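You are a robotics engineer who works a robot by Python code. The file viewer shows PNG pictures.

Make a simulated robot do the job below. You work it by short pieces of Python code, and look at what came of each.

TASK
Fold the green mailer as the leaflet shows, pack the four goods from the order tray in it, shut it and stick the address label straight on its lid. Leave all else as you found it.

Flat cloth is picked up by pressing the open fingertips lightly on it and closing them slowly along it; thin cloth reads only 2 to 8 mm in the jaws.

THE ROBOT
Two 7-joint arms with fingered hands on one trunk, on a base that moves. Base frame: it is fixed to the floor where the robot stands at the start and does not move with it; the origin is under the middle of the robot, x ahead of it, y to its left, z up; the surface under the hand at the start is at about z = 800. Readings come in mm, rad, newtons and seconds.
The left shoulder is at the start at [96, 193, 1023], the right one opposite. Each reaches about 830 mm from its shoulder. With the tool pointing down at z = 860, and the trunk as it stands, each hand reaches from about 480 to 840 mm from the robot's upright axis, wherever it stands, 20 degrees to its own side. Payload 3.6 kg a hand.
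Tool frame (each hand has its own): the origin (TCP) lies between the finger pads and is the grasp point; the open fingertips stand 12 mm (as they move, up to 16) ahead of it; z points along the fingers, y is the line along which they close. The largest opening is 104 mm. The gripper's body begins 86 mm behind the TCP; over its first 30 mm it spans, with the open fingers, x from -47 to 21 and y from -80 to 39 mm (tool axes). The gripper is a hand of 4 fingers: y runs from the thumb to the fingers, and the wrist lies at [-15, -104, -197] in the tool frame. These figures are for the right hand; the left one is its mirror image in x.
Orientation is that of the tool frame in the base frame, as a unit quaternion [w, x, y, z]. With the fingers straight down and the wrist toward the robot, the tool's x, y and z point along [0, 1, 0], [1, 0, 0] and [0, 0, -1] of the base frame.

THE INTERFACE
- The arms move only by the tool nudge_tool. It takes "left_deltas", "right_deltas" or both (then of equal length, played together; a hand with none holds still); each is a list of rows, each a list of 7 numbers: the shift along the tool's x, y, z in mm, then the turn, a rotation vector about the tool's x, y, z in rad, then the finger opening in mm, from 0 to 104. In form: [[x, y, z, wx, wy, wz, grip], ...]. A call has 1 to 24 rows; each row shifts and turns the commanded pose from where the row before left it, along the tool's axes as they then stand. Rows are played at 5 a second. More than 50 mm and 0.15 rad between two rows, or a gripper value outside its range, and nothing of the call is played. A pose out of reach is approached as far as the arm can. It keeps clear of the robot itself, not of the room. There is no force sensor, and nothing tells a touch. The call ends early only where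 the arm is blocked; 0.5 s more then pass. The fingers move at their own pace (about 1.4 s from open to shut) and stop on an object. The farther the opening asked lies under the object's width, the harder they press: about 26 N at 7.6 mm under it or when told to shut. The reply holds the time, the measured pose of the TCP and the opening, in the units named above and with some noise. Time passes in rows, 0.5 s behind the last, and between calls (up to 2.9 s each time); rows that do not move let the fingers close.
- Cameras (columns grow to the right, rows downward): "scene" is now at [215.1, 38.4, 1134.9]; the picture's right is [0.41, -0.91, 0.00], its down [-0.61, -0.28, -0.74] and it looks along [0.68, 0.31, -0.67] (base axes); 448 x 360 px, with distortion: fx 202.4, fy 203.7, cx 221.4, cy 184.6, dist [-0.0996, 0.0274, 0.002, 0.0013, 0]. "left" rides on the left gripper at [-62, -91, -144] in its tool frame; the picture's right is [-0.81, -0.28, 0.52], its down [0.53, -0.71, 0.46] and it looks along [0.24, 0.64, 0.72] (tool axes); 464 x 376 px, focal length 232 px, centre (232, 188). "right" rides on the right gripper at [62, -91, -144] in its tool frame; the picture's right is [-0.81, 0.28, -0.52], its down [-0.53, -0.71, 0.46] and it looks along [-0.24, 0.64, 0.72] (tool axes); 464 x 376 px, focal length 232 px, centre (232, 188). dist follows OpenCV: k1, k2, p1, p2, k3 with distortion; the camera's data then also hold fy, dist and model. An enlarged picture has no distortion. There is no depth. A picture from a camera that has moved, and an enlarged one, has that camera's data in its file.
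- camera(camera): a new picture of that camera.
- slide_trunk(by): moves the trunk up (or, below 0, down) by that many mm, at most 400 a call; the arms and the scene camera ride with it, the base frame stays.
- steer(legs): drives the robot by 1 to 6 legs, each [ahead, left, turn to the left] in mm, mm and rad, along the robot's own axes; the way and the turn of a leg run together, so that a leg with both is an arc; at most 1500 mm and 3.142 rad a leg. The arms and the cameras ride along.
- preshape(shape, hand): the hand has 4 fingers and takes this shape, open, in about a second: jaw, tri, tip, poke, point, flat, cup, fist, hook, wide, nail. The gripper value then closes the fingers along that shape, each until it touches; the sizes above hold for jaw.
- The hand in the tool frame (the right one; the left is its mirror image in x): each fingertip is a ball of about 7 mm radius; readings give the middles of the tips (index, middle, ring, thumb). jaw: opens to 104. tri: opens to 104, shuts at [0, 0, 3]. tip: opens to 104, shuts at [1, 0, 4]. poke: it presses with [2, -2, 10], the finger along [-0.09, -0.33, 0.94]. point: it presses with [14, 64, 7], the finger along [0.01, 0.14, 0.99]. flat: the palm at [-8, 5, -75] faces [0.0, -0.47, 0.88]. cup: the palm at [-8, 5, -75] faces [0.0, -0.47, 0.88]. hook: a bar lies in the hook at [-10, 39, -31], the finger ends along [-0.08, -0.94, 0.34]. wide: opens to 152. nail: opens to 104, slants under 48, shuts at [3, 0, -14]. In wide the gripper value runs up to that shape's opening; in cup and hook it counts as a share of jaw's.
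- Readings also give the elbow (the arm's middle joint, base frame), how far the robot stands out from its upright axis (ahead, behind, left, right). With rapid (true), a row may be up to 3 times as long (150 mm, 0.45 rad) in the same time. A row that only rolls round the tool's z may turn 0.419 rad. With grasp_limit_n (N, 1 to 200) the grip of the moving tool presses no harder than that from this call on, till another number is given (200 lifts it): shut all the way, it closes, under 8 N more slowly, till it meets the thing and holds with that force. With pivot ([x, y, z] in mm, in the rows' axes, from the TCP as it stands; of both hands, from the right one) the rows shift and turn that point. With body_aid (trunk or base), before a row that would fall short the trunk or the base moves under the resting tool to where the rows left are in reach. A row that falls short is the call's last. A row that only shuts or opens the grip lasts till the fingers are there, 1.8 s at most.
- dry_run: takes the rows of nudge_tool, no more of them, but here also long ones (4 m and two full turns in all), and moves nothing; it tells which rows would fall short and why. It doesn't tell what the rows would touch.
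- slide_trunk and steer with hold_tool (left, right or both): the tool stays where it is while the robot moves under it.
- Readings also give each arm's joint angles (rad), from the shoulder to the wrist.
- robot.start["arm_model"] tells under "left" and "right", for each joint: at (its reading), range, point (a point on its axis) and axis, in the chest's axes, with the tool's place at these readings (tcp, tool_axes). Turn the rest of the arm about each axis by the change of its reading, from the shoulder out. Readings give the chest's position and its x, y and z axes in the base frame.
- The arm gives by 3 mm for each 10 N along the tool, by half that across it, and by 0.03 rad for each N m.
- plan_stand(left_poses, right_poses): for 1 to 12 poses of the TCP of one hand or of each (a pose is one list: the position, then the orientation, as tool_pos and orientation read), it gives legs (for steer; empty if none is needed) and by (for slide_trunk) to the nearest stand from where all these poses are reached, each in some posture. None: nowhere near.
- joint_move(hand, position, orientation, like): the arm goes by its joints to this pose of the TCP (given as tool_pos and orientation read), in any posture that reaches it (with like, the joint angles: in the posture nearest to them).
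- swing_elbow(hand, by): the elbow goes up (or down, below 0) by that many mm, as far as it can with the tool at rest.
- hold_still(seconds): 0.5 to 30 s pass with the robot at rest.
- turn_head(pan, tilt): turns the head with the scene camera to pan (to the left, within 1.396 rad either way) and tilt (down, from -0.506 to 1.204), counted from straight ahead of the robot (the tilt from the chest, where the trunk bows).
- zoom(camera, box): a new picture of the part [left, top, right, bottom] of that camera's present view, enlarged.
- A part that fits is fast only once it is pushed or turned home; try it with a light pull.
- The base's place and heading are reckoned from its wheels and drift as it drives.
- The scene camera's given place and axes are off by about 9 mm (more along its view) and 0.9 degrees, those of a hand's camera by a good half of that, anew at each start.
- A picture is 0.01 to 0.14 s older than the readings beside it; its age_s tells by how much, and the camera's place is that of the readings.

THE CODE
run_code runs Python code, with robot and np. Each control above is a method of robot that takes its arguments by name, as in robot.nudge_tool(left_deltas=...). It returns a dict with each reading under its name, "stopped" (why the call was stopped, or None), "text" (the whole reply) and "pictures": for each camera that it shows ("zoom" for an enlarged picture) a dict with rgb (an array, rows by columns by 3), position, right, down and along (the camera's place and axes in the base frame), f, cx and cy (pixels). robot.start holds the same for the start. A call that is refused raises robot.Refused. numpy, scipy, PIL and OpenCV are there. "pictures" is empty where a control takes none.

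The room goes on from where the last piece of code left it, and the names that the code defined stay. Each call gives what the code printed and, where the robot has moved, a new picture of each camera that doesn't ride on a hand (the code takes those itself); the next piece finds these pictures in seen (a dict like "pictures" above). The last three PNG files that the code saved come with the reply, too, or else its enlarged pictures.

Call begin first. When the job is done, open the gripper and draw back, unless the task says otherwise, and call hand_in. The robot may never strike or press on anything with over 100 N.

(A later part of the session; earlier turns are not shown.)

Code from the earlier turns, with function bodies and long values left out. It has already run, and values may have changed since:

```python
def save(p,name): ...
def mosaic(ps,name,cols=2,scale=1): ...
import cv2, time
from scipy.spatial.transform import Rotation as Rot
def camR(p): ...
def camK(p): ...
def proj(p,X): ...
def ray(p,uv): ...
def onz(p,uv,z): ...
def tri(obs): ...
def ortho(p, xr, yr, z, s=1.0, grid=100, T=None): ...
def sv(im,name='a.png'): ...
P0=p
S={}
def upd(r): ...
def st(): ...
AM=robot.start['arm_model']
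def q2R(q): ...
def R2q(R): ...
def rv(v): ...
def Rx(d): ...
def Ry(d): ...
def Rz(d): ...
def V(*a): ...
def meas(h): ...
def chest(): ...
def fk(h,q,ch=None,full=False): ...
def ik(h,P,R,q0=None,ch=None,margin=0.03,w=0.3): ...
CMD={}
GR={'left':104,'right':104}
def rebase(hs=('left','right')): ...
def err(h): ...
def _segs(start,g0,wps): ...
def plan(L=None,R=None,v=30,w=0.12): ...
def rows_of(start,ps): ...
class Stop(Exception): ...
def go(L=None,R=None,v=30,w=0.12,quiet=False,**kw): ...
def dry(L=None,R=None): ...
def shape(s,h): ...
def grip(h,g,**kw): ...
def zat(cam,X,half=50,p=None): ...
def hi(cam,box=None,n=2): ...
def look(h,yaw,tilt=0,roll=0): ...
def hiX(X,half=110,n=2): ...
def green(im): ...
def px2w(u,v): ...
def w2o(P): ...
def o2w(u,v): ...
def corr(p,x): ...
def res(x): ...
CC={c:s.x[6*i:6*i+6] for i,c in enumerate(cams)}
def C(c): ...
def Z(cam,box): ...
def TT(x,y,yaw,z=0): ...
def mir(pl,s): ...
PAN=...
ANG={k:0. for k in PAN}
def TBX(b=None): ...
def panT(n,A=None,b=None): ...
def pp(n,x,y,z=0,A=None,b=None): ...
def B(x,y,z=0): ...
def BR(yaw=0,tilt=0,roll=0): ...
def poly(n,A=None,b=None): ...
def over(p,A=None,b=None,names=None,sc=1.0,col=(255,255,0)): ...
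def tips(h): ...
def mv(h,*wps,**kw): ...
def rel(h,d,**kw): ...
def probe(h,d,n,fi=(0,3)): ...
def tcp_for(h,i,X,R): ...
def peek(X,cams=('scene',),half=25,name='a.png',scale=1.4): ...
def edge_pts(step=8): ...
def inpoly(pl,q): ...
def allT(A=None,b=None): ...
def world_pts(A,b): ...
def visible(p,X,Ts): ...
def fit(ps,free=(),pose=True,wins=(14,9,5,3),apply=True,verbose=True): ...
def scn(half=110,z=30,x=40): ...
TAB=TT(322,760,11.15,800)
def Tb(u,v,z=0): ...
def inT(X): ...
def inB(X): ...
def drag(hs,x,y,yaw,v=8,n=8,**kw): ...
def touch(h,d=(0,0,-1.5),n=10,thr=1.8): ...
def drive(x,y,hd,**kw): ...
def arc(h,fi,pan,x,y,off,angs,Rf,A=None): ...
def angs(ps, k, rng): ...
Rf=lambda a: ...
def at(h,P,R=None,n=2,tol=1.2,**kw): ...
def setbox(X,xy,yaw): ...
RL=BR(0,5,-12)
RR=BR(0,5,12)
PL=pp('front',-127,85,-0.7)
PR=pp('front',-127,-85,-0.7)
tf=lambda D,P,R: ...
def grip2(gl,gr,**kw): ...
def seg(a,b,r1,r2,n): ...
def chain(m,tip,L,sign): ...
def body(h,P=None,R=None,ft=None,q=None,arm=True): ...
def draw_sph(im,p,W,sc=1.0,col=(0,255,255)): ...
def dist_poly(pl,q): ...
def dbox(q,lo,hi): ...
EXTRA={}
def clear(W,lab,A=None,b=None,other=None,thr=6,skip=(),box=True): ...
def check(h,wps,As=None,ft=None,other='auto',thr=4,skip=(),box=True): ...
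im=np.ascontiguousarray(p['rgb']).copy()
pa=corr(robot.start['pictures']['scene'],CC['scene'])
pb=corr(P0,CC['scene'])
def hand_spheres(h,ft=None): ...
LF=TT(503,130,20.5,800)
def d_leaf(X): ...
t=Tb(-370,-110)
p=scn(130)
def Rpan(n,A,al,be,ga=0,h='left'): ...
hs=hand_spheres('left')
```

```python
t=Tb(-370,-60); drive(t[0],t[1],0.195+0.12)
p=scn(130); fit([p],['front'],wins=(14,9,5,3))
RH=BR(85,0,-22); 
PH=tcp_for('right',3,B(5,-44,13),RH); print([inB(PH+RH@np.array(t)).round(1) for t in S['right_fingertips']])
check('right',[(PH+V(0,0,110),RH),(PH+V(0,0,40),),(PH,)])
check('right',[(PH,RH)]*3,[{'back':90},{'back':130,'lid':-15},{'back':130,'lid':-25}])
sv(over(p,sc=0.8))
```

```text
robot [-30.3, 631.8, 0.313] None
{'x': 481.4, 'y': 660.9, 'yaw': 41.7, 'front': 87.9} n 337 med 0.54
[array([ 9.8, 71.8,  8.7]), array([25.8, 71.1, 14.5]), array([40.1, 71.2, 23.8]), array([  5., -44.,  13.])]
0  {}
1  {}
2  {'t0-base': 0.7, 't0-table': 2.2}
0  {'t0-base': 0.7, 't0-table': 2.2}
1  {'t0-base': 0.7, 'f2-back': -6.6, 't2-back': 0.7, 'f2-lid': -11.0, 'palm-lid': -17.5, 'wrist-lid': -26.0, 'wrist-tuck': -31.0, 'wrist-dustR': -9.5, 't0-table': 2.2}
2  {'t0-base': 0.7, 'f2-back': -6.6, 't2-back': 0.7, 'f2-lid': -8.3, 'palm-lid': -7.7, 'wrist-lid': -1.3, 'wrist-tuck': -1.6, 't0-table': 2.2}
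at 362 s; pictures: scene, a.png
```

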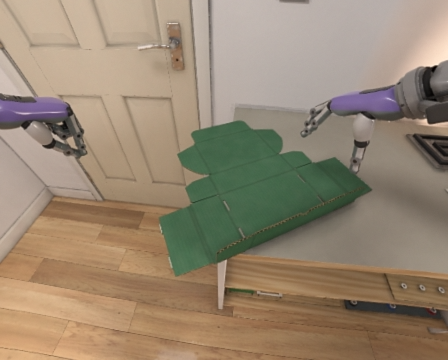

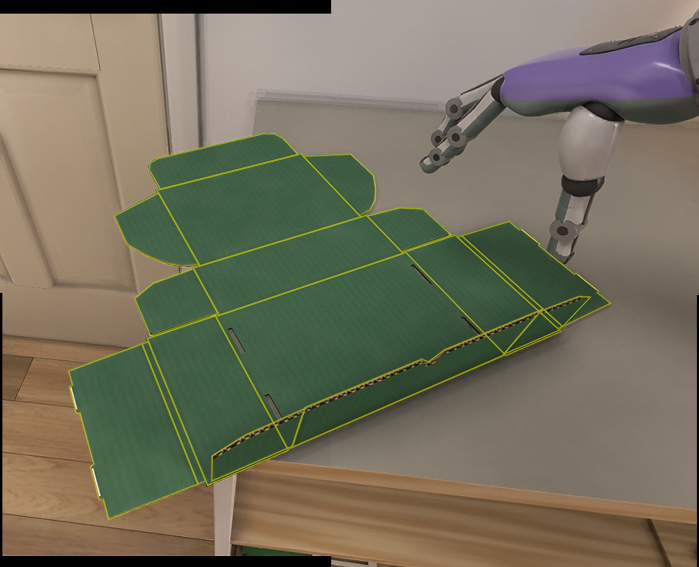

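```python
RH=BR(87,2.2,-25)
PH=tcp_for('right',3,B(-10,-44,13),RH); print([inB(PH+RH@np.array(t)).round(1) for t in S['right_fingertips']])
check('right',[(PH+V(0,0,110),RH),(PH+V(0,0,40),),(PH,)])
check('right',[(PH,RH)]*3,[{'back':90},{'back':130,'lid':-15},{'back':130,'lid':-25}])
at('right',PH+V(0,0,100),RH); mv('right',(PH,),v=15); touch('right',thr=6.0)
def bk(a,off=-9.5,x=130,y=98):
    R=Rpan('back',{'back':min(a,90)+max(a-90,0)*0.3},25,30,-20); return (tcp_for('left',0,pp('back',x,y,off,{'back':a}),R),R)
P,R=bk(0,-22); lf=TBX()[:3,1]; fw=TBX()[:3,0]
print(CMD['left'][0],P,inB(CMD['left'][0]))
W0=[(B(0,350,60),look(0,-20,40)),(B(60,340,-25),R),(B(130,215,-35),R),(P,R)]
check('left',W0,thr=25); dry(L=W0)
```

```text
[array([-9. , 72. , 12.9]), array([ 6.7, 71.6, 19.6]), array([20.5, 71.8, 29.6]), array([-10., -44.,  13.])]
0  {}
1  {}
2  {}
0  {}
1  {'palm-lid': 3.3, 'wrist-lid': -3.4, 'wrist-tuck': -7.2}
2  {}
right at [466.1 666.2 917.1] [ 0.4  0.1 -1. ] [ 0.1  0.2 -0.2]
right [465.3 664.3 817.8] err [-0.4 -1.8 -0.3] [-0.   0.  -0.1] w 102.6
right touch -0.3 [-0.9, 0.6, -0.2, 0.8, 1.8, 2.8, 4.9, 7.0] tips z [808.9 815.9 826.  809.4] cmd [465.7 666.1 806.1]
[ 366.1 1059.7  950.4] [510.825 822.474 773.616] [179.308 374.457 148.943]
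0 ik12 {}
1  {}
2  {}
3  {'f0-back': 17.5, 'f3-back': 22.7, 't0-back': 12.5, 't3-back': 17.1, 'f0-lid': 17.5, 't0-lid': 17.3, 'f0-beL': 20.2, 'f3-beL': 19.5, 't0-beL': 18.2, 't3-beL': 18.3, 'f0-dustL': 18.2, 't0-dustL': 19.1, 't0-table': 14.4, 't3-table': 15.4}
left hand would fall short: row 1 (row 1: joint 4 at its end (1 is at the shoulder); short by 29.0 mm and 0.07 rad; another posture of the arm reaches the last pose; with body_aid the robot looks for a place from which the rows are in reach)
left fingertips at the last pose, as now bent (base frame): [[513.0, 821.0, 778.0], [499.0, 873.0, 744.0], [495.0, 873.0, 726.0], [505.0, 820.0, 775.0]]
at 374 s; pictures: scene
```

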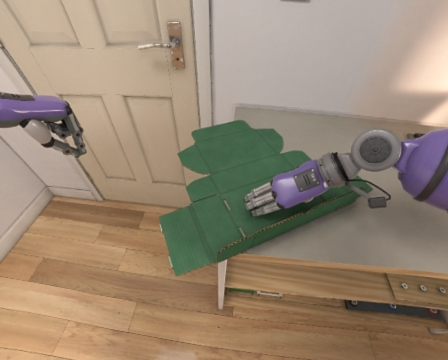

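```python
Rm=Rot.from_matrix(CMD['left'][1]); Rmid=(Rm*Rot.from_rotvec((Rm.inv()*Rot.from_matrix(R)).as_rotvec()*0.5)).as_matrix()
W0=[(B(160,310,110),Rmid),(B(150,270,30),R),(B(140,240,-35),R)]
check('left',W0+[(B(130,170,-32),R),(P,R)],thr=25); dry(L=W0+[(P,R)])
```

```text
0  {}
1  {}
2  {}
3  {'f0-beL': 22.4, 't0-beL': 16.7, 't3-beL': 21.2}
4  {'f0-back': 17.5, 'f3-back': 22.7, 't0-back': 12.5, 't3-back': 17.1, 'f0-lid': 17.5, 't0-lid': 17.3, 'f0-beL': 20.2, 'f3-beL': 19.5, 't0-beL': 18.2, 't3-beL': 18.3, 'f0-dustL': 18.2, 't0-dustL': 19.1, 't0-table': 14.4, 't3-table': 15.4}
every row is in reach
left fingertips at the last pose, as now bent (base frame): [[513.0, 821.0, 779.0], [499.0, 873.0, 744.0], [495.0, 873.0, 726.0], [505.0, 820.0, 775.0]]
at 376 s; pictures: scene
```

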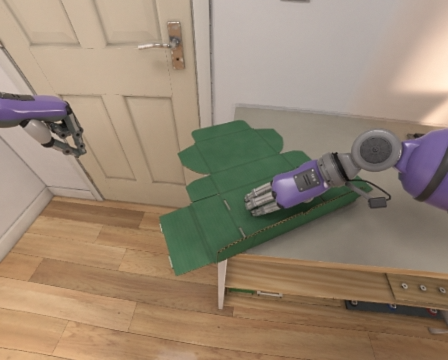

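```python
mv('left',*W0[:2],v=25); at('left',*W0[2],v=20)
print(S['left_joint angles'],clear(*body('left'),thr=30))
mv('left',(P,R),v=15); print(S['left_joint angles'],clear(*body('left'),thr=30))
p=hi('scene'); im=over(p); draw_sph(im,p,body('left')[0]); sv(im)
```

```text
left [413.3 962.3 832.8] err [-0.4  0.1  1.3] [ 0.2 -0.   0.1] w 0.1
left at [425.5 933.2 766.7] [-0.7  0.   0.2] [-0.  -0.   0.1]
[0.885, 0.405, -0.241, 0.897, 2.452, -1.281, -0.182] {}
left [510.2 821.5 772.8] err [-0.6 -1.  -0.8] [ 0.2 -0.1  0. ] w 0.1
[1.012, 0.159, -0.3, 0.82, 2.327, -1.1, -0.222] {'f0-back': 18.2, 'f3-back': 23.3, 't0-back': 13.3, 't3-back': 17.9, 'f0-lid': 18.4, 't0-lid': 18.4, 't3-lid': 29.3, 'f0-beL': 21.0, 'f3-beL': 20.3, 't0-beL': 19.0, 't3-beL': 19.2, 'f0-dustL': 19.2, 't0-dustL': 20.4, 'f0-table': 25.4, 't0-table': 13.5, 't3-table': 14.7}
at 389 s; pictures: scene, a.png
```

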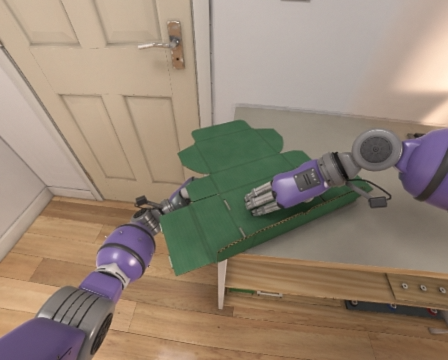

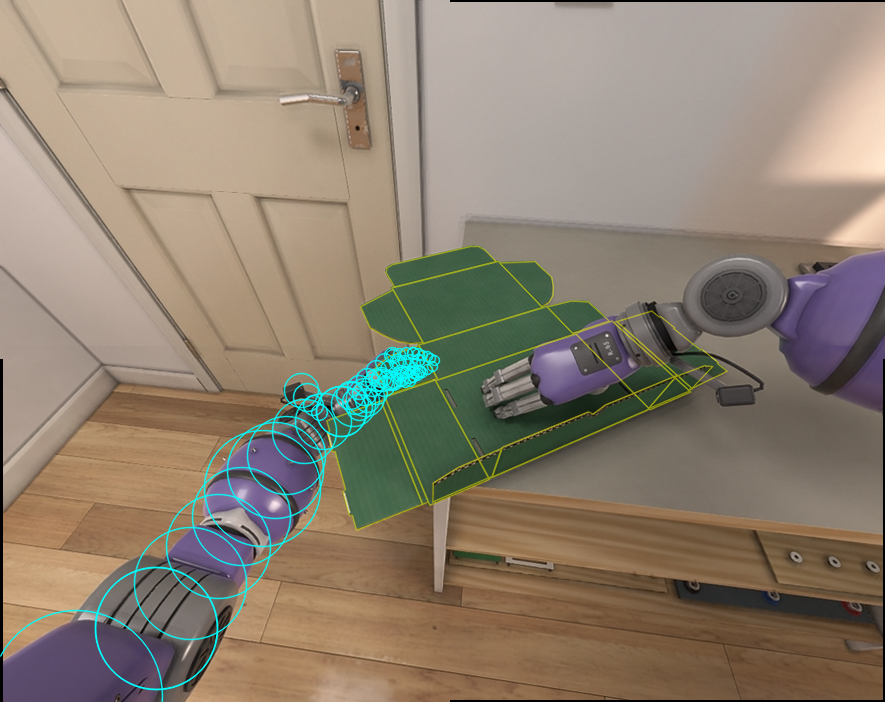

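```python
def rep(*hs):
    for h in hs or ('left','right'): print(h,'err',err(h)[0].round(1),err(h)[1].round(1),'tips',[list(map(float,inB(t).round(0))) for t in tips(h)])
mv('left',*[bk(a) for a in np.arange(0,56,5)])
rep(); p=scn(140,z=60); angs([p],'back',np.arange(20,80,1.)); fit([p],['back','lid'],wins=(9,5,3)); sv(over(p))
```

```text
left [503.8 816.2 837.1] err [0.5 0.4 1. ] [ 0.3 -0.1  0.3] w 0.1
left err [0.5 0.4 1. ] [ 0.3 -0.1  0.3] tips [[117.0, 97.0, 39.0], [159.0, 147.0, 40.0], [171.0, 149.0, 26.0], [116.0, 104.0, 31.0]]
right err [-1.7 -0.9  7.9] [-0.   0.1  0.3] tips [[-11.0, 67.0, 9.0], [5.0, 72.0, 15.0], [18.0, 72.0, 26.0], [-13.0, -43.0, 10.0]]
back 48.0 score 30.8 median 10.6
{'x': 480.6, 'y': 660.9, 'yaw': 41.8, 'back': 48.1, 'lid': 0.5} n 327 med 0.43
at 396 s; pictures: scene, a.png
```

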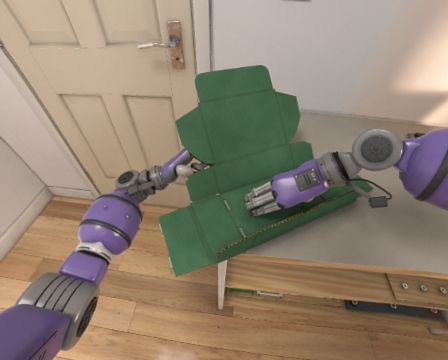

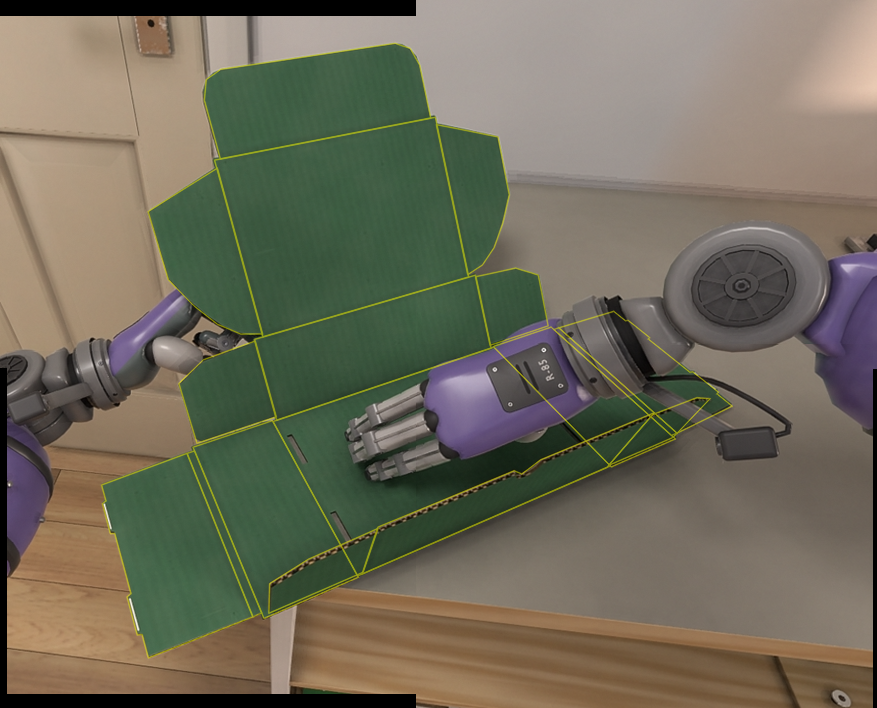

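```python
mv('left',*[bk(a,x=132) for a in np.arange(60,113,4)])
rep(); upd(robot.turn_head(pan=0,tilt=0.65)); p=scn(150,z=110,x=20); angs([p],'back',np.arange(80,125,1.)); fit([p],['back','lid'],wins=(9,5,3)); sv(over(p))
```

```text
left [464.  784.5 857.5] err [-0.   2.   1.7] [-0.1 -0.1  0.1] w 0.1
left err [-0.   2.   1.7] [-0.1 -0.1  0.1] tips [[65.0, 100.0, 55.0], [97.0, 149.0, 85.0], [115.0, 151.0, 82.0], [70.0, 104.0, 50.0]]
right err [-1.8 -1.3  7.5] [-0.1  0.   0.4] tips [[-11.0, 67.0, 8.0], [5.0, 71.0, 15.0], [19.0, 72.0, 25.0], [-12.0, -44.0, 10.0]]
back 107.0 score 29.0 median 9.1
{'x': 480.7, 'y': 660.9, 'yaw': 42.0, 'back': 107.8, 'lid': -0.2} n 332 med 0.41
at 405 s; pictures: scene, a.png
```

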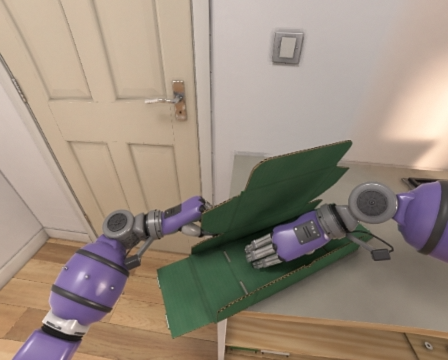

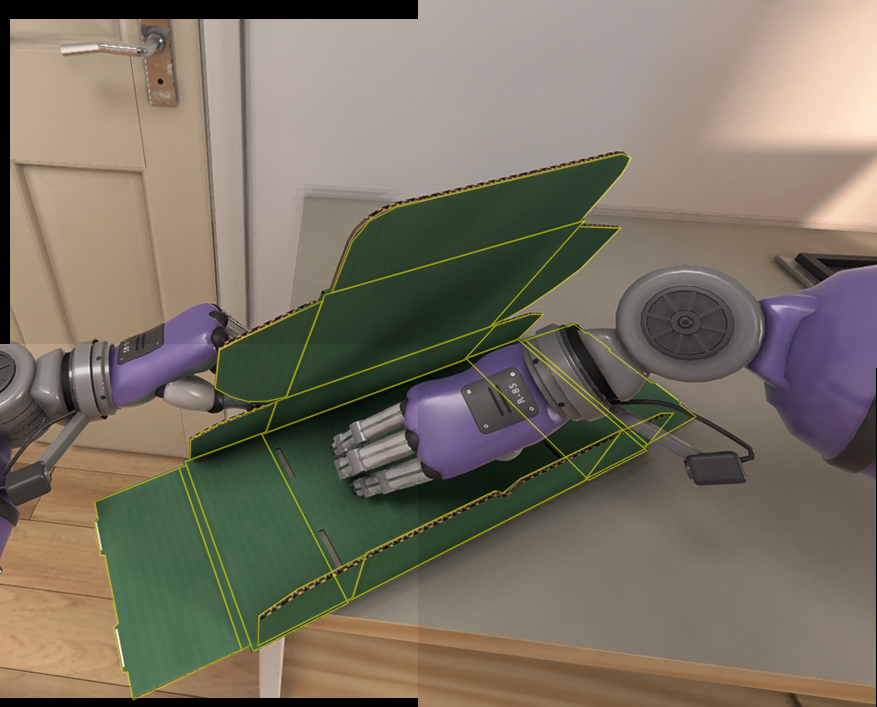

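```python
mv('left',*[bk(a,x=132) for a in np.arange(115,137,3)])
rep(); p=scn(150,z=110,x=0); ANG.update(back=130,lid=-15); fit([p],['back','lid']); a=over(p)
mv('left',*[bk(a,x=132) for a in np.arange(130,64,-6)])
p=scn(150,z=110,x=30); ANG['lid']=0; angs([p],'back',np.arange(60,125,1.)); fit([p],['back','lid','tuck'],wins=(9,5,3)); mosaic([a,over(p)],'a.png')
```

```text
left [450.5 771.8 851.5] err [2.  3.3 3.3] [-0.1 -0.5  0.5] w 0.1
left err [2.  3.3 3.3] [-0.1 -0.5  0.5] tips [[47.0, 99.0, 49.0], [74.0, 149.0, 82.0], [92.0, 151.0, 82.0], [54.0, 103.0, 45.0]]
right err [-1.7 -1.4  8.2] [-0.1  0.   0.5] tips [[-11.0, 66.0, 7.0], [5.0, 71.0, 16.0], [19.0, 72.0, 26.0], [-13.0, -44.0, 10.0]]
{'x': 480.7, 'y': 660.6, 'yaw': 42.0, 'back': 128.4, 'lid': -9.8} n 266 med 0.56
left [492.5 809.8 849.3] err [-1.4  0.7  0.5] [ 0.1  0.4 -0.1] w 0.1
back 98.0 score 30.2 median 8.7
{'x': 480.4, 'y': 660.5, 'yaw': 42.1, 'back': 97.8, 'lid': -0.7, 'tuck': 1.2} n 331 med 0.43
at 418 s; pictures: scene, a.png
```

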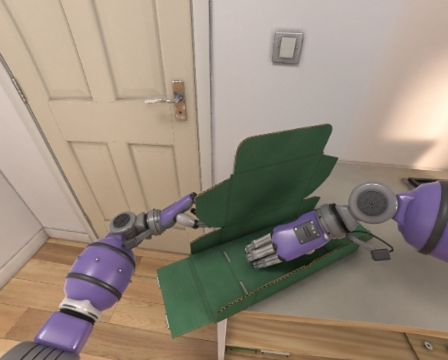

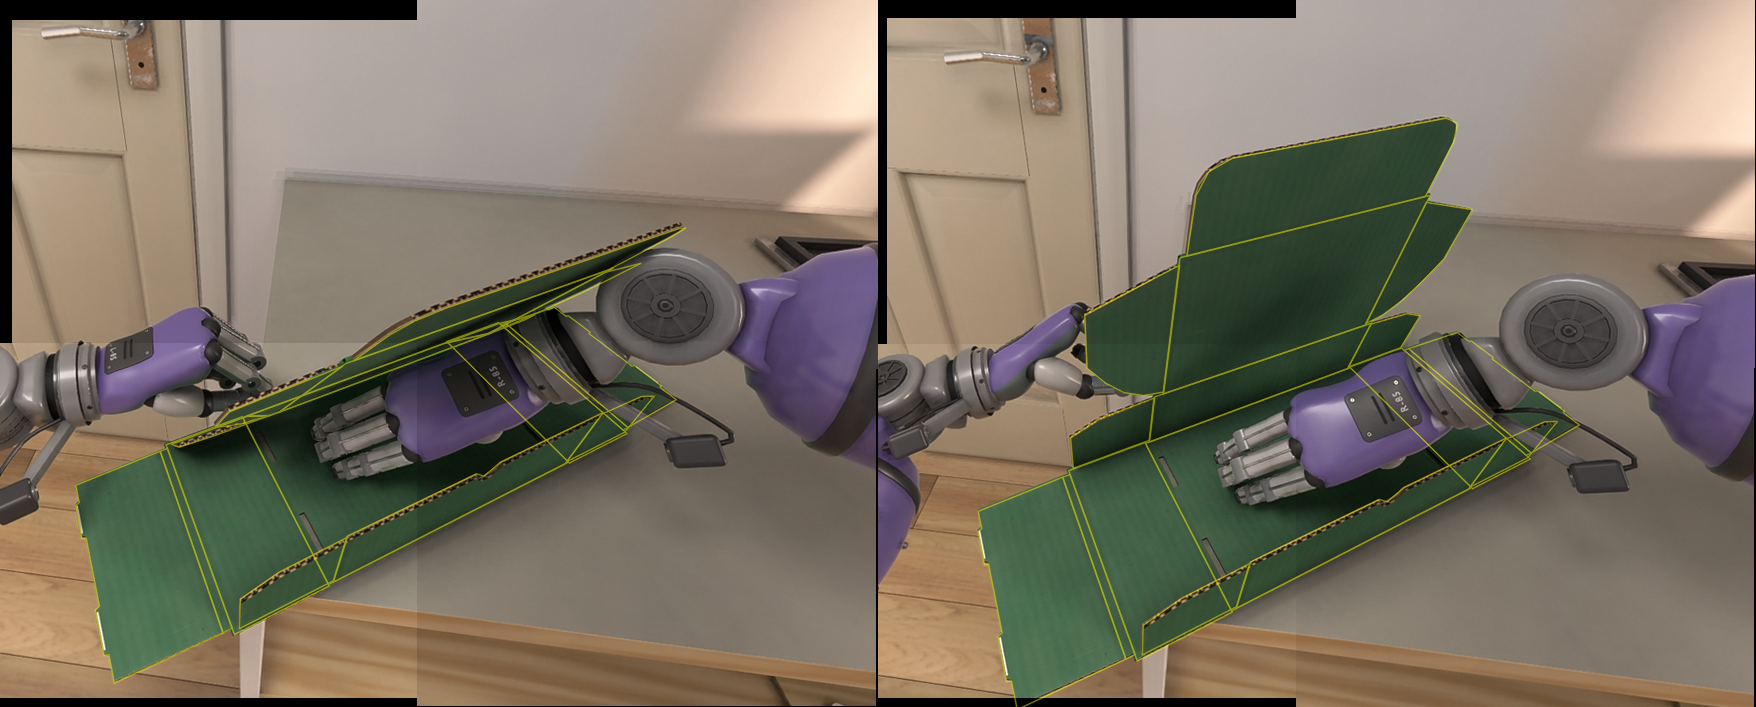

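```python
Rb=BR(-45,45)
def bi(a): return (tcp_for('left',0,pp('back',134,95,8.5,{'back':a}),Rb),Rb)
P0_,R0_=CMD['left']
W0=[(P0_+lf*130+V(0,0,40),R0_),(B(60,270,130),BR(-70,45)),(B(0,190,120),Rb),bi(112)]
check('left',W0,thr=15); check('left',[bi(a) for a in(98,80,60)],[{'back':a} for a in (98,80,60)],thr=8); dry(L=W0+[bi(60)])
```

```text
0  {}
1  {}
2 ik60 {}
3  {'f0-back': 12.6, 't0-back': 13.5, 'f0-lid': 12.6, 'f1-lid': 3.5, 'f2-lid': 12.5, 'f1-dustL': 2.7, 'f2-dustL': -4.8, 'palm-dustL': 2.3}
0  {'f0-back': -0.7, 't0-back': -0.4, 't3-back': 2.2, 'f0-lid': -1.3, 'f1-lid': -5.9, 't0-lid': 1.4, 't3-beL': 6.3, 'f0-dustL': 3.1, 'f1-dustL': -10.3, 'f2-dustL': -10.8, 'palm-dustL': -11.7, 't0-dustL': 7.4, 't2-dustL': 8.0}
1  {'f0-back': 4.8, 't0-back': 0.5, 't3-back': 1.2, 'f0-lid': 4.6, 'f1-lid': 4.7, 't0-lid': 4.1, 't3-beL': 5.6, 'f1-dustL': 3.9, 'f2-dustL': -4.6}
2  {'t0-back': 0.5, 't3-back': -0.1, 't0-lid': 7.4, 'cam-feL': 7.8, 't3-beL': 4.8}
left hand would fall short: row 3, 4 (row 3: joint 4 at its end (1 is at the shoulder); short by 83.0 mm and 0.367 rad; another posture of the arm reaches the last pose; with body_aid the robot looks for a place from which the rows are in reach)
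left fingertips at the last pose, as now bent (base frame): [[489.0, 797.0, 857.0], [442.0, 813.0, 899.0], [436.0, 830.0, 903.0], [482.0, 803.0, 853.0]]
at 420 s; pictures: scene
```

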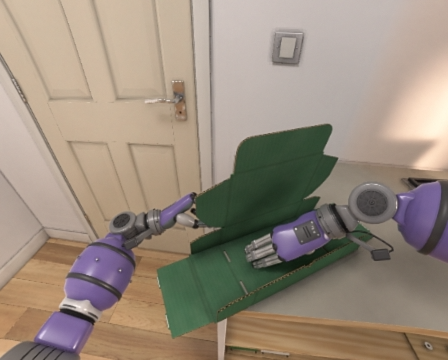

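```python
FT={'tip0':[[3.2,1.6,3.6],[-8.6,-2.8,-48.9],[-25,-7.8,-57.4],[0.3,-6.8,2.2]],
 'jaw0':[[6.4,3.6,4.2],[-10.8,2.3,3.6],[-26.8,5.1,-0.4],[-1,-7.1,2.7]],
 'jaw104':[[6,58.4,2.5],[-11.4,59.3,3.7],[-28.3,58.3,-0.5],[-0.2,-58.6,1.9]],
 'poke':[[-0.2,10.4,6.8],[-9,-3,-42.8],[-24.8,-6.2,-50.4],[35.5,40.4,-30.6]],
 'point':[[13.4,60.9,1.7],[-9.6,-8.5,-52.3],[-24.9,-9.8,-57.1],[18,33,-28.8]],
 'flat':[[11.3,92.6,-20],[-10.7,100.9,-16],[-32.1,92.2,-18.5],[47.9,51.5,-44.5]]}
def jawft(g,tip=False):
    t=(g/2+6.5); f=[[6,t,3.5],[-11,t,3.7],[-27.5,t,-0.5],[0,-t,2.5]]
    if tip: f[1:3]=FT['tip0'][1:3]; f[0][0]=3
    return f
def ftof(h,k):
    f=np.array(FT[k] if isinstance(k,str) else k,float).copy()
    if h=='left': f[:,0]*=-1
    return f
def minclear(W,lab,Tis,allow,other,tabl=True):
    m=1e3; who=''
    def rec(n,d):
        nonlocal m,who
        for l,pn in allow:
            if pn==n: d=np.where(lab==l,np.maximum(d+8,d),d) if l!='*' else d+1e3
        k=d.argmin()
        if d[k]<m: m=d[k]; who=lab[k]+'-'+n
    for n,Ti in Tis.items(): rec(n,dist_poly(PAN[n][3],W[:,:3]@Ti[:3,:3].T+Ti[:3,3])-W[:,3])
    Ti=np.linalg.inv(TAB); q=W[:,:3]@Ti[:3,:3].T+Ti[:3,3]
    rec('table',dbox(q,(0,-2100,-22),(600,0,0))-W[:,3]); rec('wall',600-q[:,0]-W[:,3])
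    for n,f_ in EXTRA.items(): rec(n,f_(W[:,:3])-W[:,3]-10)
    if other is not None: rec('other',(np.linalg.norm(W[:,None,:3]-other[None,:,:3],axis=-1)-other[None,:,3]).min(1)-W[:,3]-8)
    return m,who
def jm(h,q):
    rg=np.array(AM[h]['range']); return float(np.min(np.minimum(q-rg[:,0],rg[:,1]-q)))
def search(h,ftk,fi,targets,allow=(),yaws=range(-120,121,15),tilts=range(-15,91,15),rolls=range(-45,46,15),other='auto',top=8,cap=6,nik=40):
    ft=ftof(h,ftk); hs=hand_spheres(h,ft); o='left' if h=='right' else 'right'; oth=body(o)[0] if isinstance(other,str) else other
    TI=[{n:np.linalg.inv(T) for n,T in allT(A).items()} for X,A in targets]; sx=1 if h=='right' else -1
    sh=fk(h,S[h+'_joint angles'],full=True)[2][1]; c=[]; ref=ft[fi] if np.isscalar(fi) else np.array(fi,float)
    for ya in yaws:
        for ti in tilts:
            for ro in rolls:
                R=BR(ya,ti,ro); m=1e3; who=''; dd=[]
                for (X,A),Tis in zip(targets,TI):
                    P=X-R@ref; w=P+R@V(-15*sx,-104,-197); d=np.linalg.norm(w-sh); dd.append(d)
                    if d>590 or d<230: m=-99; break
                    W,lab=body(h,P,R,hs,None); m2,w2=minclear(W,lab,Tis,allow,oth)
                    if m2<m: m,who=m2,w2
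                    if m<-3: break
                if m>-3: c.append((min(m,cap)+4*((R@V(15*sx,104,197))@(w-sh)/223/d),ya,ti,ro,m,who))
    c.sort(reverse=True); out=[]
    for sc,ya,ti,ro,m,who in c[:nik]:
        R=BR(ya,ti,ro); q=S[h+'_joint angles']; mg=9; ok=True
        for (X,A),Tis in zip(targets,TI):
            P=X-R@ref; q,e=ik(h,P,R,q)
            if e>1: ok=False; break
            mg=min(mg,jm(h,q)); m2,w2=minclear(*body(h,P,R,hs,q),Tis,allow,oth)
            if m2<m: m,who=m2,w2
        if ok: out.append((min(m,cap)+10*min(mg,0.4),(ya,ti,ro),round(m,1),who,round(mg,2)))
    out.sort(reverse=True); print(len(c),'cands')
    for o_ in out[:top]: print(o_[1:])
    return out
t0=time.time()
for k,fi in [('tip0',0),('jaw0',2)]:
    search('left',k,fi,[(pp('back',134,95,8.5,{'back':a}),{'back':a}) for a in(98,60)],allow=[('t0','back'),('t1','back'),('t2','back'),('t3','back')],yaws=range(-105,1,15),rolls=range(-45,46,15))
print(time.time()-t0)
```

```text
6 cands
((-105, 0, 45), np.float64(1.0), 't3-beL', 0.31)
((-105, 15, 45), np.float64(-0.5), 'f2-dustL', 0.28)
((-90, 0, 45), np.float64(-1.1), 'f2-lid', 0.32)
((-90, 15, 45), np.float64(-1.7), 'f2-lid', 0.25)
((-90, 30, 45), np.float64(-1.7), 'f2-lid', 0.25)
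((-90, 45, 45), np.float64(-1.3), 'f2-dustL', 0.19)
9 cands
((-105, 45, 30), np.float64(-0.5), 't0-other', 0.43)
((-90, 45, 15), np.float64(-1.1), 't0-other', 0.39)
((-105, 30, 30), np.float64(-1.0), 'f0-other', 0.35)
((-90, 30, 15), np.float64(-0.9), 't0-other', 0.33)
((-90, 15, 15), np.float64(-1.7), 'f0-other', 0.35)
((-105, 15, 30), np.float64(-1.4), 'f0-other', 0.32)
((-90, 60, 15), np.float64(-2.4), 't0-other', 0.51)
((-60, 60, 0), np.float64(-2.8), 'cam-feL', 0.4)
5.304614543914795
at 420 s; pictures: none, as the robot has not moved
```

```python
AL=[('t%d'%i,n) for i in range(4) for n in('lid',)]
for k,fi in [('tip0',0),('jaw0',2)]:
    search('left',k,fi,[(pp('lid',215,85,8.5,A),A) for A in({'back':98},{'back':60,'lid':-15})],allow=AL,yaws=range(-105,1,15),rolls=range(-45,46,15))
```

```text
27 cands
((-105, -15, 45), np.float64(3.7), 't3-dustL', 0.38)
((-75, 45, 45), np.float64(3.6), 'f2-lid', 0.15)
((-60, 45, 45), np.float64(4.6), 'f0-lid', 0.04)
((-105, 0, 45), np.float64(2.2), 't3-dustL', 0.27)
((-75, 60, 45), np.float64(3.5), 't3-dustL', 0.03)
((-60, 60, 30), np.float64(3.3), 'f2-dustL', 0.03)
((-90, -15, 45), np.float64(0.1), 'f2-lid', 0.3)
((-90, 0, 45), np.float64(-0.9), 'f2-lid', 0.29)
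74 cands
((-105, -15, 30), np.float64(3.4), 't3-dustL', 0.44)
((-105, 30, 30), np.float64(4.1), 'f2-lid', 0.23)
((-90, 0, 30), np.float64(3.2), 'f2-lid', 0.32)
((-105, 15, 30), np.float64(3.8), 't3-dustL', 0.25)
((-90, -15, 30), np.float64(3.7), 'f2-lid', 0.25)
((-105, 0, 30), np.float64(2.3), 't3-dustL', 0.33)
((-105, 45, 30), np.float64(2.8), 'f2-lid', 0.27)
((-90, 15, 45), np.float64(3.7), 't3-lid', 0.17)
at 420 s; pictures: none, as the robot has not moved
```

```python
mv('left',(P0_+lf*150+V(0,0,50),R0_),v=25)
shape('jaw','left'); grip('left',0)
Rb=BR(-95,0,30)
def li(a,l): return (tcp_for('left',2,pp('lid',215,80,8.5,{'back':a,'lid':l}),Rb),Rb)
W0=[(B(60,260,130),Rb),(B(20,220,130),Rb),(li(108,0)[0],Rb)]
check('left',W0,thr=12); dry(L=W0+[li(60,-15)])
```

```text
left [393.9 921.8 899. ] err [-0.2  0.7  0.2] [0.2 0.1 0.1] w 0.1
0 ik2 {}
1 ik16 {}
2  {}
left hand would fall short: row 2 (row 2: joint 4 at its end (1 is at the shoulder); short by 38.0 mm and 0.0 rad; another posture of the arm reaches the last pose; with body_aid the robot looks for a place from which the rows are in reach)
left fingertips at the last pose, as now bent (base frame): [[518.0, 805.0, 896.0], [529.0, 815.0, 906.0], [540.0, 823.0, 917.0], [518.0, 815.0, 902.0]]
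at 430 s; pictures: scene
```

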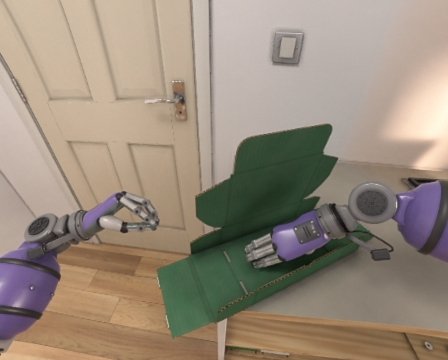

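```python
Rb=BR(-105,30,30)
W0=[(B(80,240,120),BR(-100,40,10)),(B(30,205,125),Rb),(li(108,0)[0],Rb)]
check('left',W0,thr=12); dry(L=W0+[li(60,-15)])
```

```text
0  {}
1  {}
2  {}
every row is in reach
left fingertips at the last pose, as now bent (base frame): [[520.0, 800.0, 899.0], [531.0, 812.0, 907.0], [540.0, 823.0, 917.0], [521.0, 811.0, 901.0]]
at 432 s; pictures: scene
```

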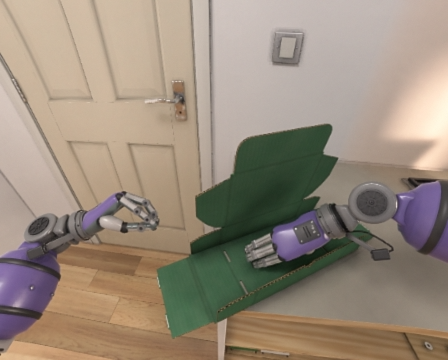

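```python
mv('left',*W0[:2],v=25); at('left',W0[2][0],Rb)
def pushback(a1,l1):
    mv('left',*[li(100+(a1-100)*t,l1*t) for t in np.linspace(0,1,9)])
    p=scn(150,z=110,x=60); ANG.update(back=a1,lid=l1); fit([p],['back','lid']); a=over(p)
    mv('left',*[li(106+(a1-106)*t,l1*t) for t in np.linspace(1,0,7)])
    p=scn(150,z=110,x=30); ANG['lid']=0; angs([p],'back',np.arange(70,110,1.)); fit([p],['back','lid'],wins=(9,5,3)); mosaic([a,over(p)],'a.png')
pushback(72,-13)
```

```text
left [365.3 834.4 927.3] err [0.  1.6 0.8] [ 0.1 -0.2  0.3] w 0.0
left at [426.1 722.2 917.4] [ 0.1 -0.   0.7] [-0.1 -0.1  0.1]
left [500.6 789.3 918.6] err [-0.2  0.5  0.2] [-0.  -0.2  0.1] w 0.0
{'x': 480.7, 'y': 660.6, 'yaw': 42.0, 'back': 65.8, 'lid': -1.3} n 316 med 0.4
left [429.1 725.6 918.2] err [-0.9 -0.2 -0.3] [ 0.  -0.   0.2] w 0.0
back 73.0 score 25.2 median 4.6
{'x': 480.6, 'y': 660.6, 'yaw': 42.0, 'back': 73.9, 'lid': -1.2} n 274 med 0.42
at 449 s; pictures: scene, a.png
```

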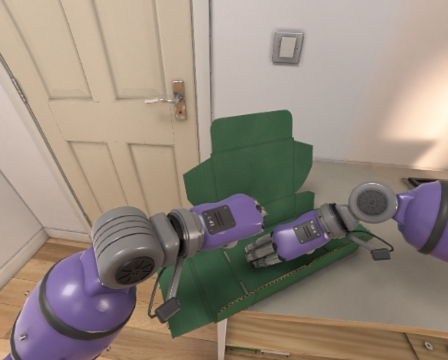

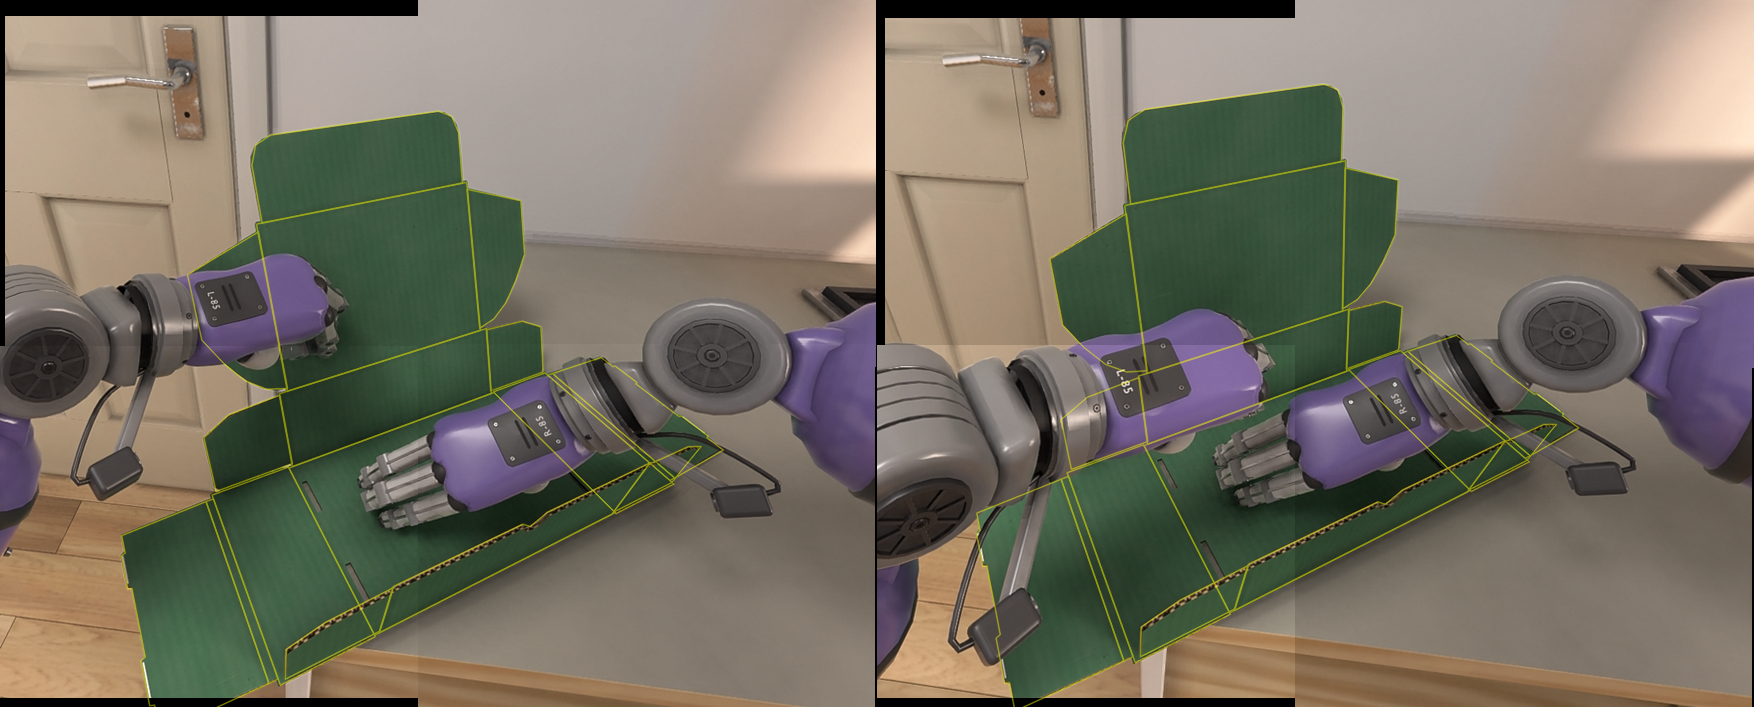

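```python
P1_,R1_=bk(60,x=132)
W1=[(B(30,205,125),Rb),(B(80,240,120),BR(-100,40,10)),(P1_+lf*130+V(0,0,30),R1_),(P1_+lf*60,R1_),(P1_,R1_)]
check('left',W1,thr=8)
mv('left',*W1[:3],v=25); mv('left',*W1[3:],v=15)
mv('left',*[bk(a,x=132) for a in np.arange(64,95,3)]); rep('left')
p=scn(150,z=110,x=30); angs([p],'back',np.arange(70,110,1.)); fit([p],['back','lid'],wins=(5,3))
mv('left',*[bk(a,x=132) for a in np.arange(88,64,-6)])
p=scn(150,z=110,x=30); angs([p],'back',np.arange(70,110,1.)); fit([p],['back','lid'],wins=(5,3)); sv(over(p))
```

```text
0  {}
1  {}
2  {}
3  {}
4  {}
left [411.1 910.6 868.7] err [-2.3 -0.2  0.6] [-0.1  0.1 -0.1] w 0.0
left [499.7 814.3 839.9] err [-0.2  0.6  1.8] [-0.1  0.1 -0.1] w 0.0
left [478.3 796.2 854.7] err [-1.1  0.9  0.7] [ 0.1  0.2 -0.1] w 0.0
left err [-1.1  0.9  0.7] [ 0.1  0.2 -0.1] tips [[82.0, 99.0, 57.0], [99.0, 95.0, 51.0], [116.0, 94.0, 48.0], [89.0, 102.0, 49.0]]
back 93.0 score 31.2 median 8.8
{'x': 480.6, 'y': 660.6, 'yaw': 42.0, 'back': 92.9, 'lid': -1.9} n 332 med 0.35
left [493.4 809.5 844.6] err [-1.1  0.4  0. ] [-0.   0.1 -0.3] w 0.0
back 87.0 score 32.3 median 9.0
{'x': 480.6, 'y': 660.7, 'yaw': 42.0, 'back': 87.2, 'lid': -1.8} n 334 med 0.38
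at 467 s; pictures: scene, a.png
```

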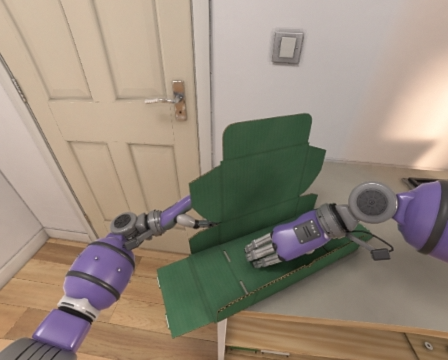

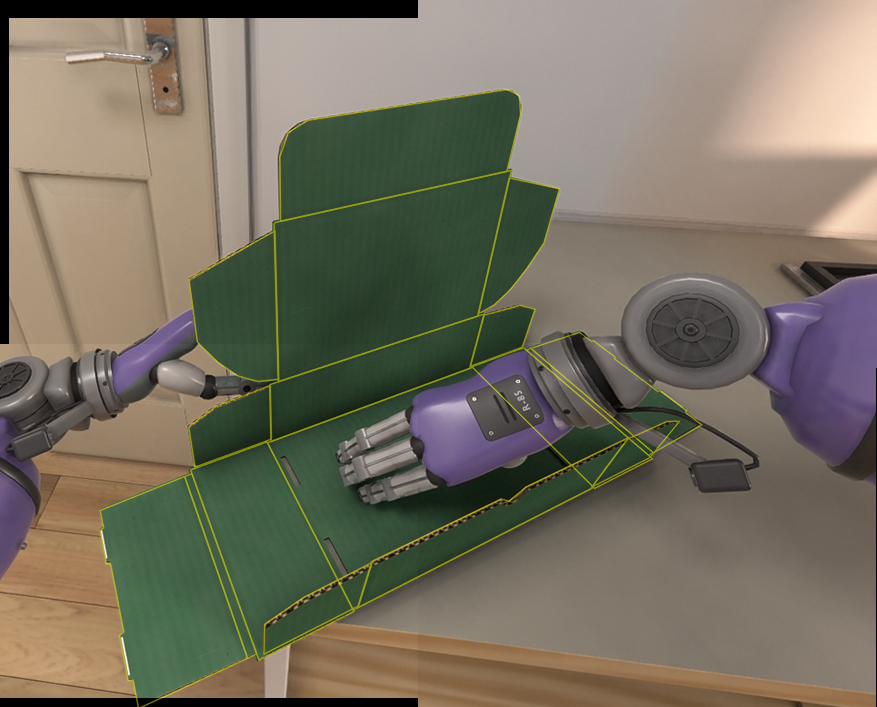

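```python
mv('left',(CMD['left'][0]+lf*130+V(0,0,20),),v=25)
rel('right',(0,0,20),quiet=True)
RH=BR(87,1,-12); PH=tcp_for('right',3,B(-12,-92,13),RH); print([inB(PH+RH@np.array(t)).round(1) for t in S['right_fingertips']])
check('right',[(PH+V(0,0,10),RH),(PH,)])
mv('right',(PH+V(0,0,10),RH),(PH,),v=15); touch('right',thr=4.0)
def eartg(n,a,r=50,z=40,off=-9.5):
    sx=1 if n[0]=='b' else -1; sy=1 if n[2]=='L' else -1
    return pp(n,sx*(76.5+z),sy*(114.5+r),off,{n:a}),{n:a}
for k,fi in [('tip0',0),('poke',0),('point',0)]:
    print(k); search('left',k,fi,[eartg('beL',a) for a in(-8,30,60,90,135)],allow=[('t0','beL'),('t3','beL')],yaws=range(-150,-59,15),rolls=range(-45,46,15),top=4)
```

```text
left [406.9 907.1 865.9] err [-1.1  1.   1.3] [ 0.3  0.1 -0.3] w 0.0
[array([-9.6, 19.1, 10.2]), array([ 7.6, 23.4, 14.3]), array([23.3, 23.8, 21.1]), array([-12., -92.,  13.])]
0  {}
1  {'t0-base': 2.2, 't0-table': 3.7}
right [497.6 628.9 816.2] err [-0.4 -1.8 -0.6] [-0.2  0.1  0.2] w 97.1
right touch -0.6 [-0.3, -0.3, 1.2, 2.2, 3.8] tips z [809.9 811.9 818.6 811.5] cmd [498.  630.7 809.3]
tip0
1 cands
((-60, 45, -15), np.float64(-1.2), 'f0-beL', 0.31)
poke
1 cands
((-60, 30, -15), np.float64(-2.7), 'f0-beL', 0.24)
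point
17 cands
((-90, 45, -15), np.float64(2.6), 'f0-beL', 0.78)
((-60, 30, -30), np.float64(2.0), 'f0-beL', 0.4)
((-60, 30, -45), np.float64(1.2), 'f0-beL', 0.61)
((-105, 45, 0), np.float64(1.0), 'f0-beL', 0.65)
at 478 s; pictures: scene
```

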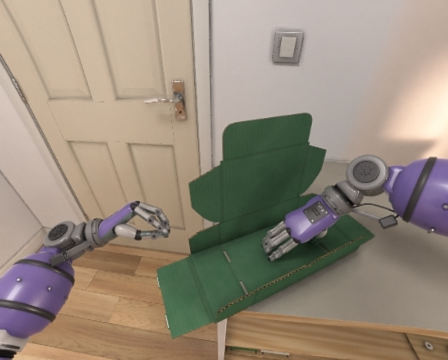

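```python
def psearch(h,ftk,fi,targets,allow=(),yaws=range(-120,121,15),tilts=range(0,76,15),rolls=range(-45,46,15),other='auto',cap=7,lam=0.03,maxstep=50,verbose=True,mgw=12):
    ft=ftof(h,ftk); hs=hand_spheres(h,ft); o='left' if h=='right' else 'right'; oth=body(o)[0] if isinstance(other,str) else other
    TI=[{n:np.linalg.inv(T) for n,T in allT(A).items()} for X,A in targets]; sx=1 if h=='right' else -1
    sh=fk(h,S[h+'_joint angles'],full=True)[2][1]; ref=ft[fi] if np.isscalar(fi) else np.array(fi,float)
    O=[(a,b,c) for a in yaws for b in tilts for c in rolls]; Rs=np.array([BR(*o_) for o_ in O]); Q=Rot.from_matrix(Rs).as_quat()
    Dm=np.degrees(2*np.arccos(np.clip(np.abs(Q@Q.T),0,1))); Tr=lam*Dm+0.001*Dm**2+1e3*(Dm>maxstep)
    Cst=np.zeros((len(targets),len(O))); info={}
    for i,((X,A),Tis) in enumerate(zip(targets,TI)):
        near={n:T for n,T in Tis.items() if dist_poly(PAN[n][3],(X@T[:3,:3].T+T[:3,3])[None])[0]<270}
        for j,R in enumerate(Rs):
            P=X-R@ref; w=P+R@V(-15*sx,-104,-197); d=np.linalg.norm(w-sh)
            if d>590 or d<235: Cst[i,j]=200; continue
            m,who=minclear(*body(h,P,R,hs,None),near,allow,oth); Cst[i,j]=(cap-min(m,cap))+3*max(0,-m)
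    done={}
    for it in range(60):
        acc=Cst[0].copy(); bp=[]
        for i in range(1,len(targets)):
            M=acc[:,None]+Tr; bp.append(M.argmin(0)); acc=M.min(0)+Cst[i]
        js=[int(acc.argmin())]
        for b_ in bp[::-1]: js.append(int(b_[js[-1]]))
        js=js[::-1]; new=False; q=S[h+'_joint angles']
        for i,j in enumerate(js):
            if (i,j) not in done:
                X,A=targets[i]; R=Rs[j]; P=X-R@ref; q2,e=ik(h,P,R,q); m,who=minclear(*body(h,P,R,hs,q2),TI[i],allow,oth); mg=jm(h,q2)
                done[i,j]=(q2,e,m,who,mg); c=(cap-min(m,cap))+3*max(0,-m)+(100 if e>1 else 0)+mgw*max(0,0.3-mg)
                if c>Cst[i,j]+0.05: new=True
                Cst[i,j]=c
                if e>1: Cst[i,Dm[j]<16]+=2
            q=done[i,j][0]
        if not new: break
    if verbose:
        for i,j in enumerate(js): print(i,O[j],'ik %.0f clr %.1f %s mg %.2f'%done[i,j][1:])
    return [O[j] for j in js]
t0=time.time()
for k,fi in [('tip0',0),('point',0)]:
    print(k); psearch('left',k,fi,[eartg('beL',a) for a in(-8,30,60,90,135)],allow=[('t0','beL'),('t3','beL')],yaws=range(-150,-44,15))
    psearch('left',k,fi,[eartg('feL',a) for a in(-8,30,60,90,135)],allow=[('t0','feL'),('t3','feL')],yaws=range(-135,1,15))
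print(time.time()-t0)
```

```text
tip0
0 (-90, 60, -45) ik 0 clr 6.6 f0-beL mg 0.30
1 (-90, 60, -45) ik 0 clr 6.9 f0-beL mg 0.30
2 (-120, 75, 0) ik 0 clr 7.9 f3-inL mg 0.32
3 (-150, 60, 45) ik 0 clr 8.0 t0-beL mg 0.64
4 (-120, 45, 30) ik 0 clr 6.4 f0-beL mg 0.63
0 (0, 75, -15) ik 0 clr 7.2 f0-feL mg 0.38
1 (-45, 75, 30) ik 0 clr 7.4 f0-feL mg 0.40
2 (-15, 75, -15) ik 0 clr 7.0 f0-feL mg 0.46
3 (-30, 60, -30) ik 0 clr 5.9 f0-feL mg 0.27
4 (-45, 45, -45) ik 0 clr 8.0 t0-feL mg 0.35
point
0 (-90, 45, -30) ik 0 clr 7.3 f0-beL mg 0.54
1 (-90, 45, -15) ik 0 clr 6.8 f3-inL mg 0.85
2 (-90, 45, 0) ik 0 clr 8.0 t0-beL mg 0.60
3 (-90, 45, 0) ik 0 clr 8.0 t0-beL mg 0.57
4 (-90, 45, 0) ik 0 clr 7.8 f0-beL mg 0.64
0 (-90, 60, 45) ik 0 clr 8.0 t0-feL mg 0.30
1 (-105, 45, 15) ik 0 clr 5.6 f0-feL mg 0.32
2 (-105, 45, 15) ik 0 clr 7.1 f3-inL mg 0.39
3 (-105, 45, 15) ik 0 clr 7.6 f3-inL mg 0.44
4 (-105, 45, 15) ik 0 clr 7.3 f3-outL mg 0.46
28.577236890792847
at 478 s; pictures: none, as the robot has not moved
```

```python
shape('point','left'); print(S['left_fingertips'])
def interpR(a,keys,Os):
    o=[np.interp(a,keys,[x[k] for x in Os]) for k in range(3)]; return BR(*o)
def earwp(h,n,a,keys,Os,**kw):
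    R=interpR(a,keys,Os); return (tcp_for(h,0,eartg(n,a,**kw)[0],R),R)
K=[-8,30,60,135]; Os=[(-90,45,-30),(-90,45,-15),(-90,45,0),(-90,45,0)]
w0=earwp('left','beL',-15,K,Os)
check('left',[(w0[0]+lf*70+V(0,0,10),w0[1]),w0],thr=10)
at('left',w0[0]+lf*70+V(0,0,10),w0[1]); mv('left',w0,v=15)
mv('left',*[earwp('left','beL',a,K,Os) for a in np.arange(-10,136,7.25)]); rep()
upd(robot.turn_head(pan=0.1,tilt=0.85))
p=scn(110,z=50,x=20); angs([p],'back',np.arange(80,100,1.)); angs([p],'beL',np.arange(90,160,2.)); a=over(p)
mv('left',*[earwp('left','beL',a,K,Os) for a in np.arange(125,50,-10)])
p=scn(110,z=50,x=20); angs([p],'back',np.arange(80,100,1.)); angs([p],'beL',np.arange(40,140,1.)); mosaic([a,over(p)],'a.png')
```

```text
[[-13.8, 64.0, -1.2], [10.3, -7.7, -52.5], [25.2, -10.1, -58.7], [-19.1, 33.3, -26.9]]
0  {}
1  {}
left at [383.1 936.6 799.8] [-0.3  0.2  0.3] [ 0.1  0.  -0.1]
left [429.9 884.2 789.8] err [-0.   0.   0.3] [ 0.1  0.1 -0.2] w 0.0
left [429.9 791.8 798.9] err [-1.3  0.5  0.3] [ 0.1 -0.2 -0.2] w 0.0
left err [-1.3  0.5  0.3] [ 0.1 -0.2 -0.2] tips [[35.0, 87.0, 42.0], [60.0, 177.0, 34.0], [75.0, 183.0, 35.0], [32.0, 128.0, 38.0]]
right err [-0.5 -0.8  3.5] [0.2 0.4 0.4] tips [[-11.0, 19.0, 8.0], [6.0, 24.0, 11.0], [22.0, 24.0, 17.0], [-12.0, -91.0, 9.0]]
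back 83.0 score 12.8 median 3.3
beL 132.0 score 4.4 median 2.4
left [392.4 846.2 802.1] err [-1.2  0.8  0.9] [ 0.2 -0.  -0. ] w 0.0
back 80.0 score 15.8 median 5.0
beL 101.0 score 4.7 median 1.5
at 500 s; pictures: scene, a.png
```

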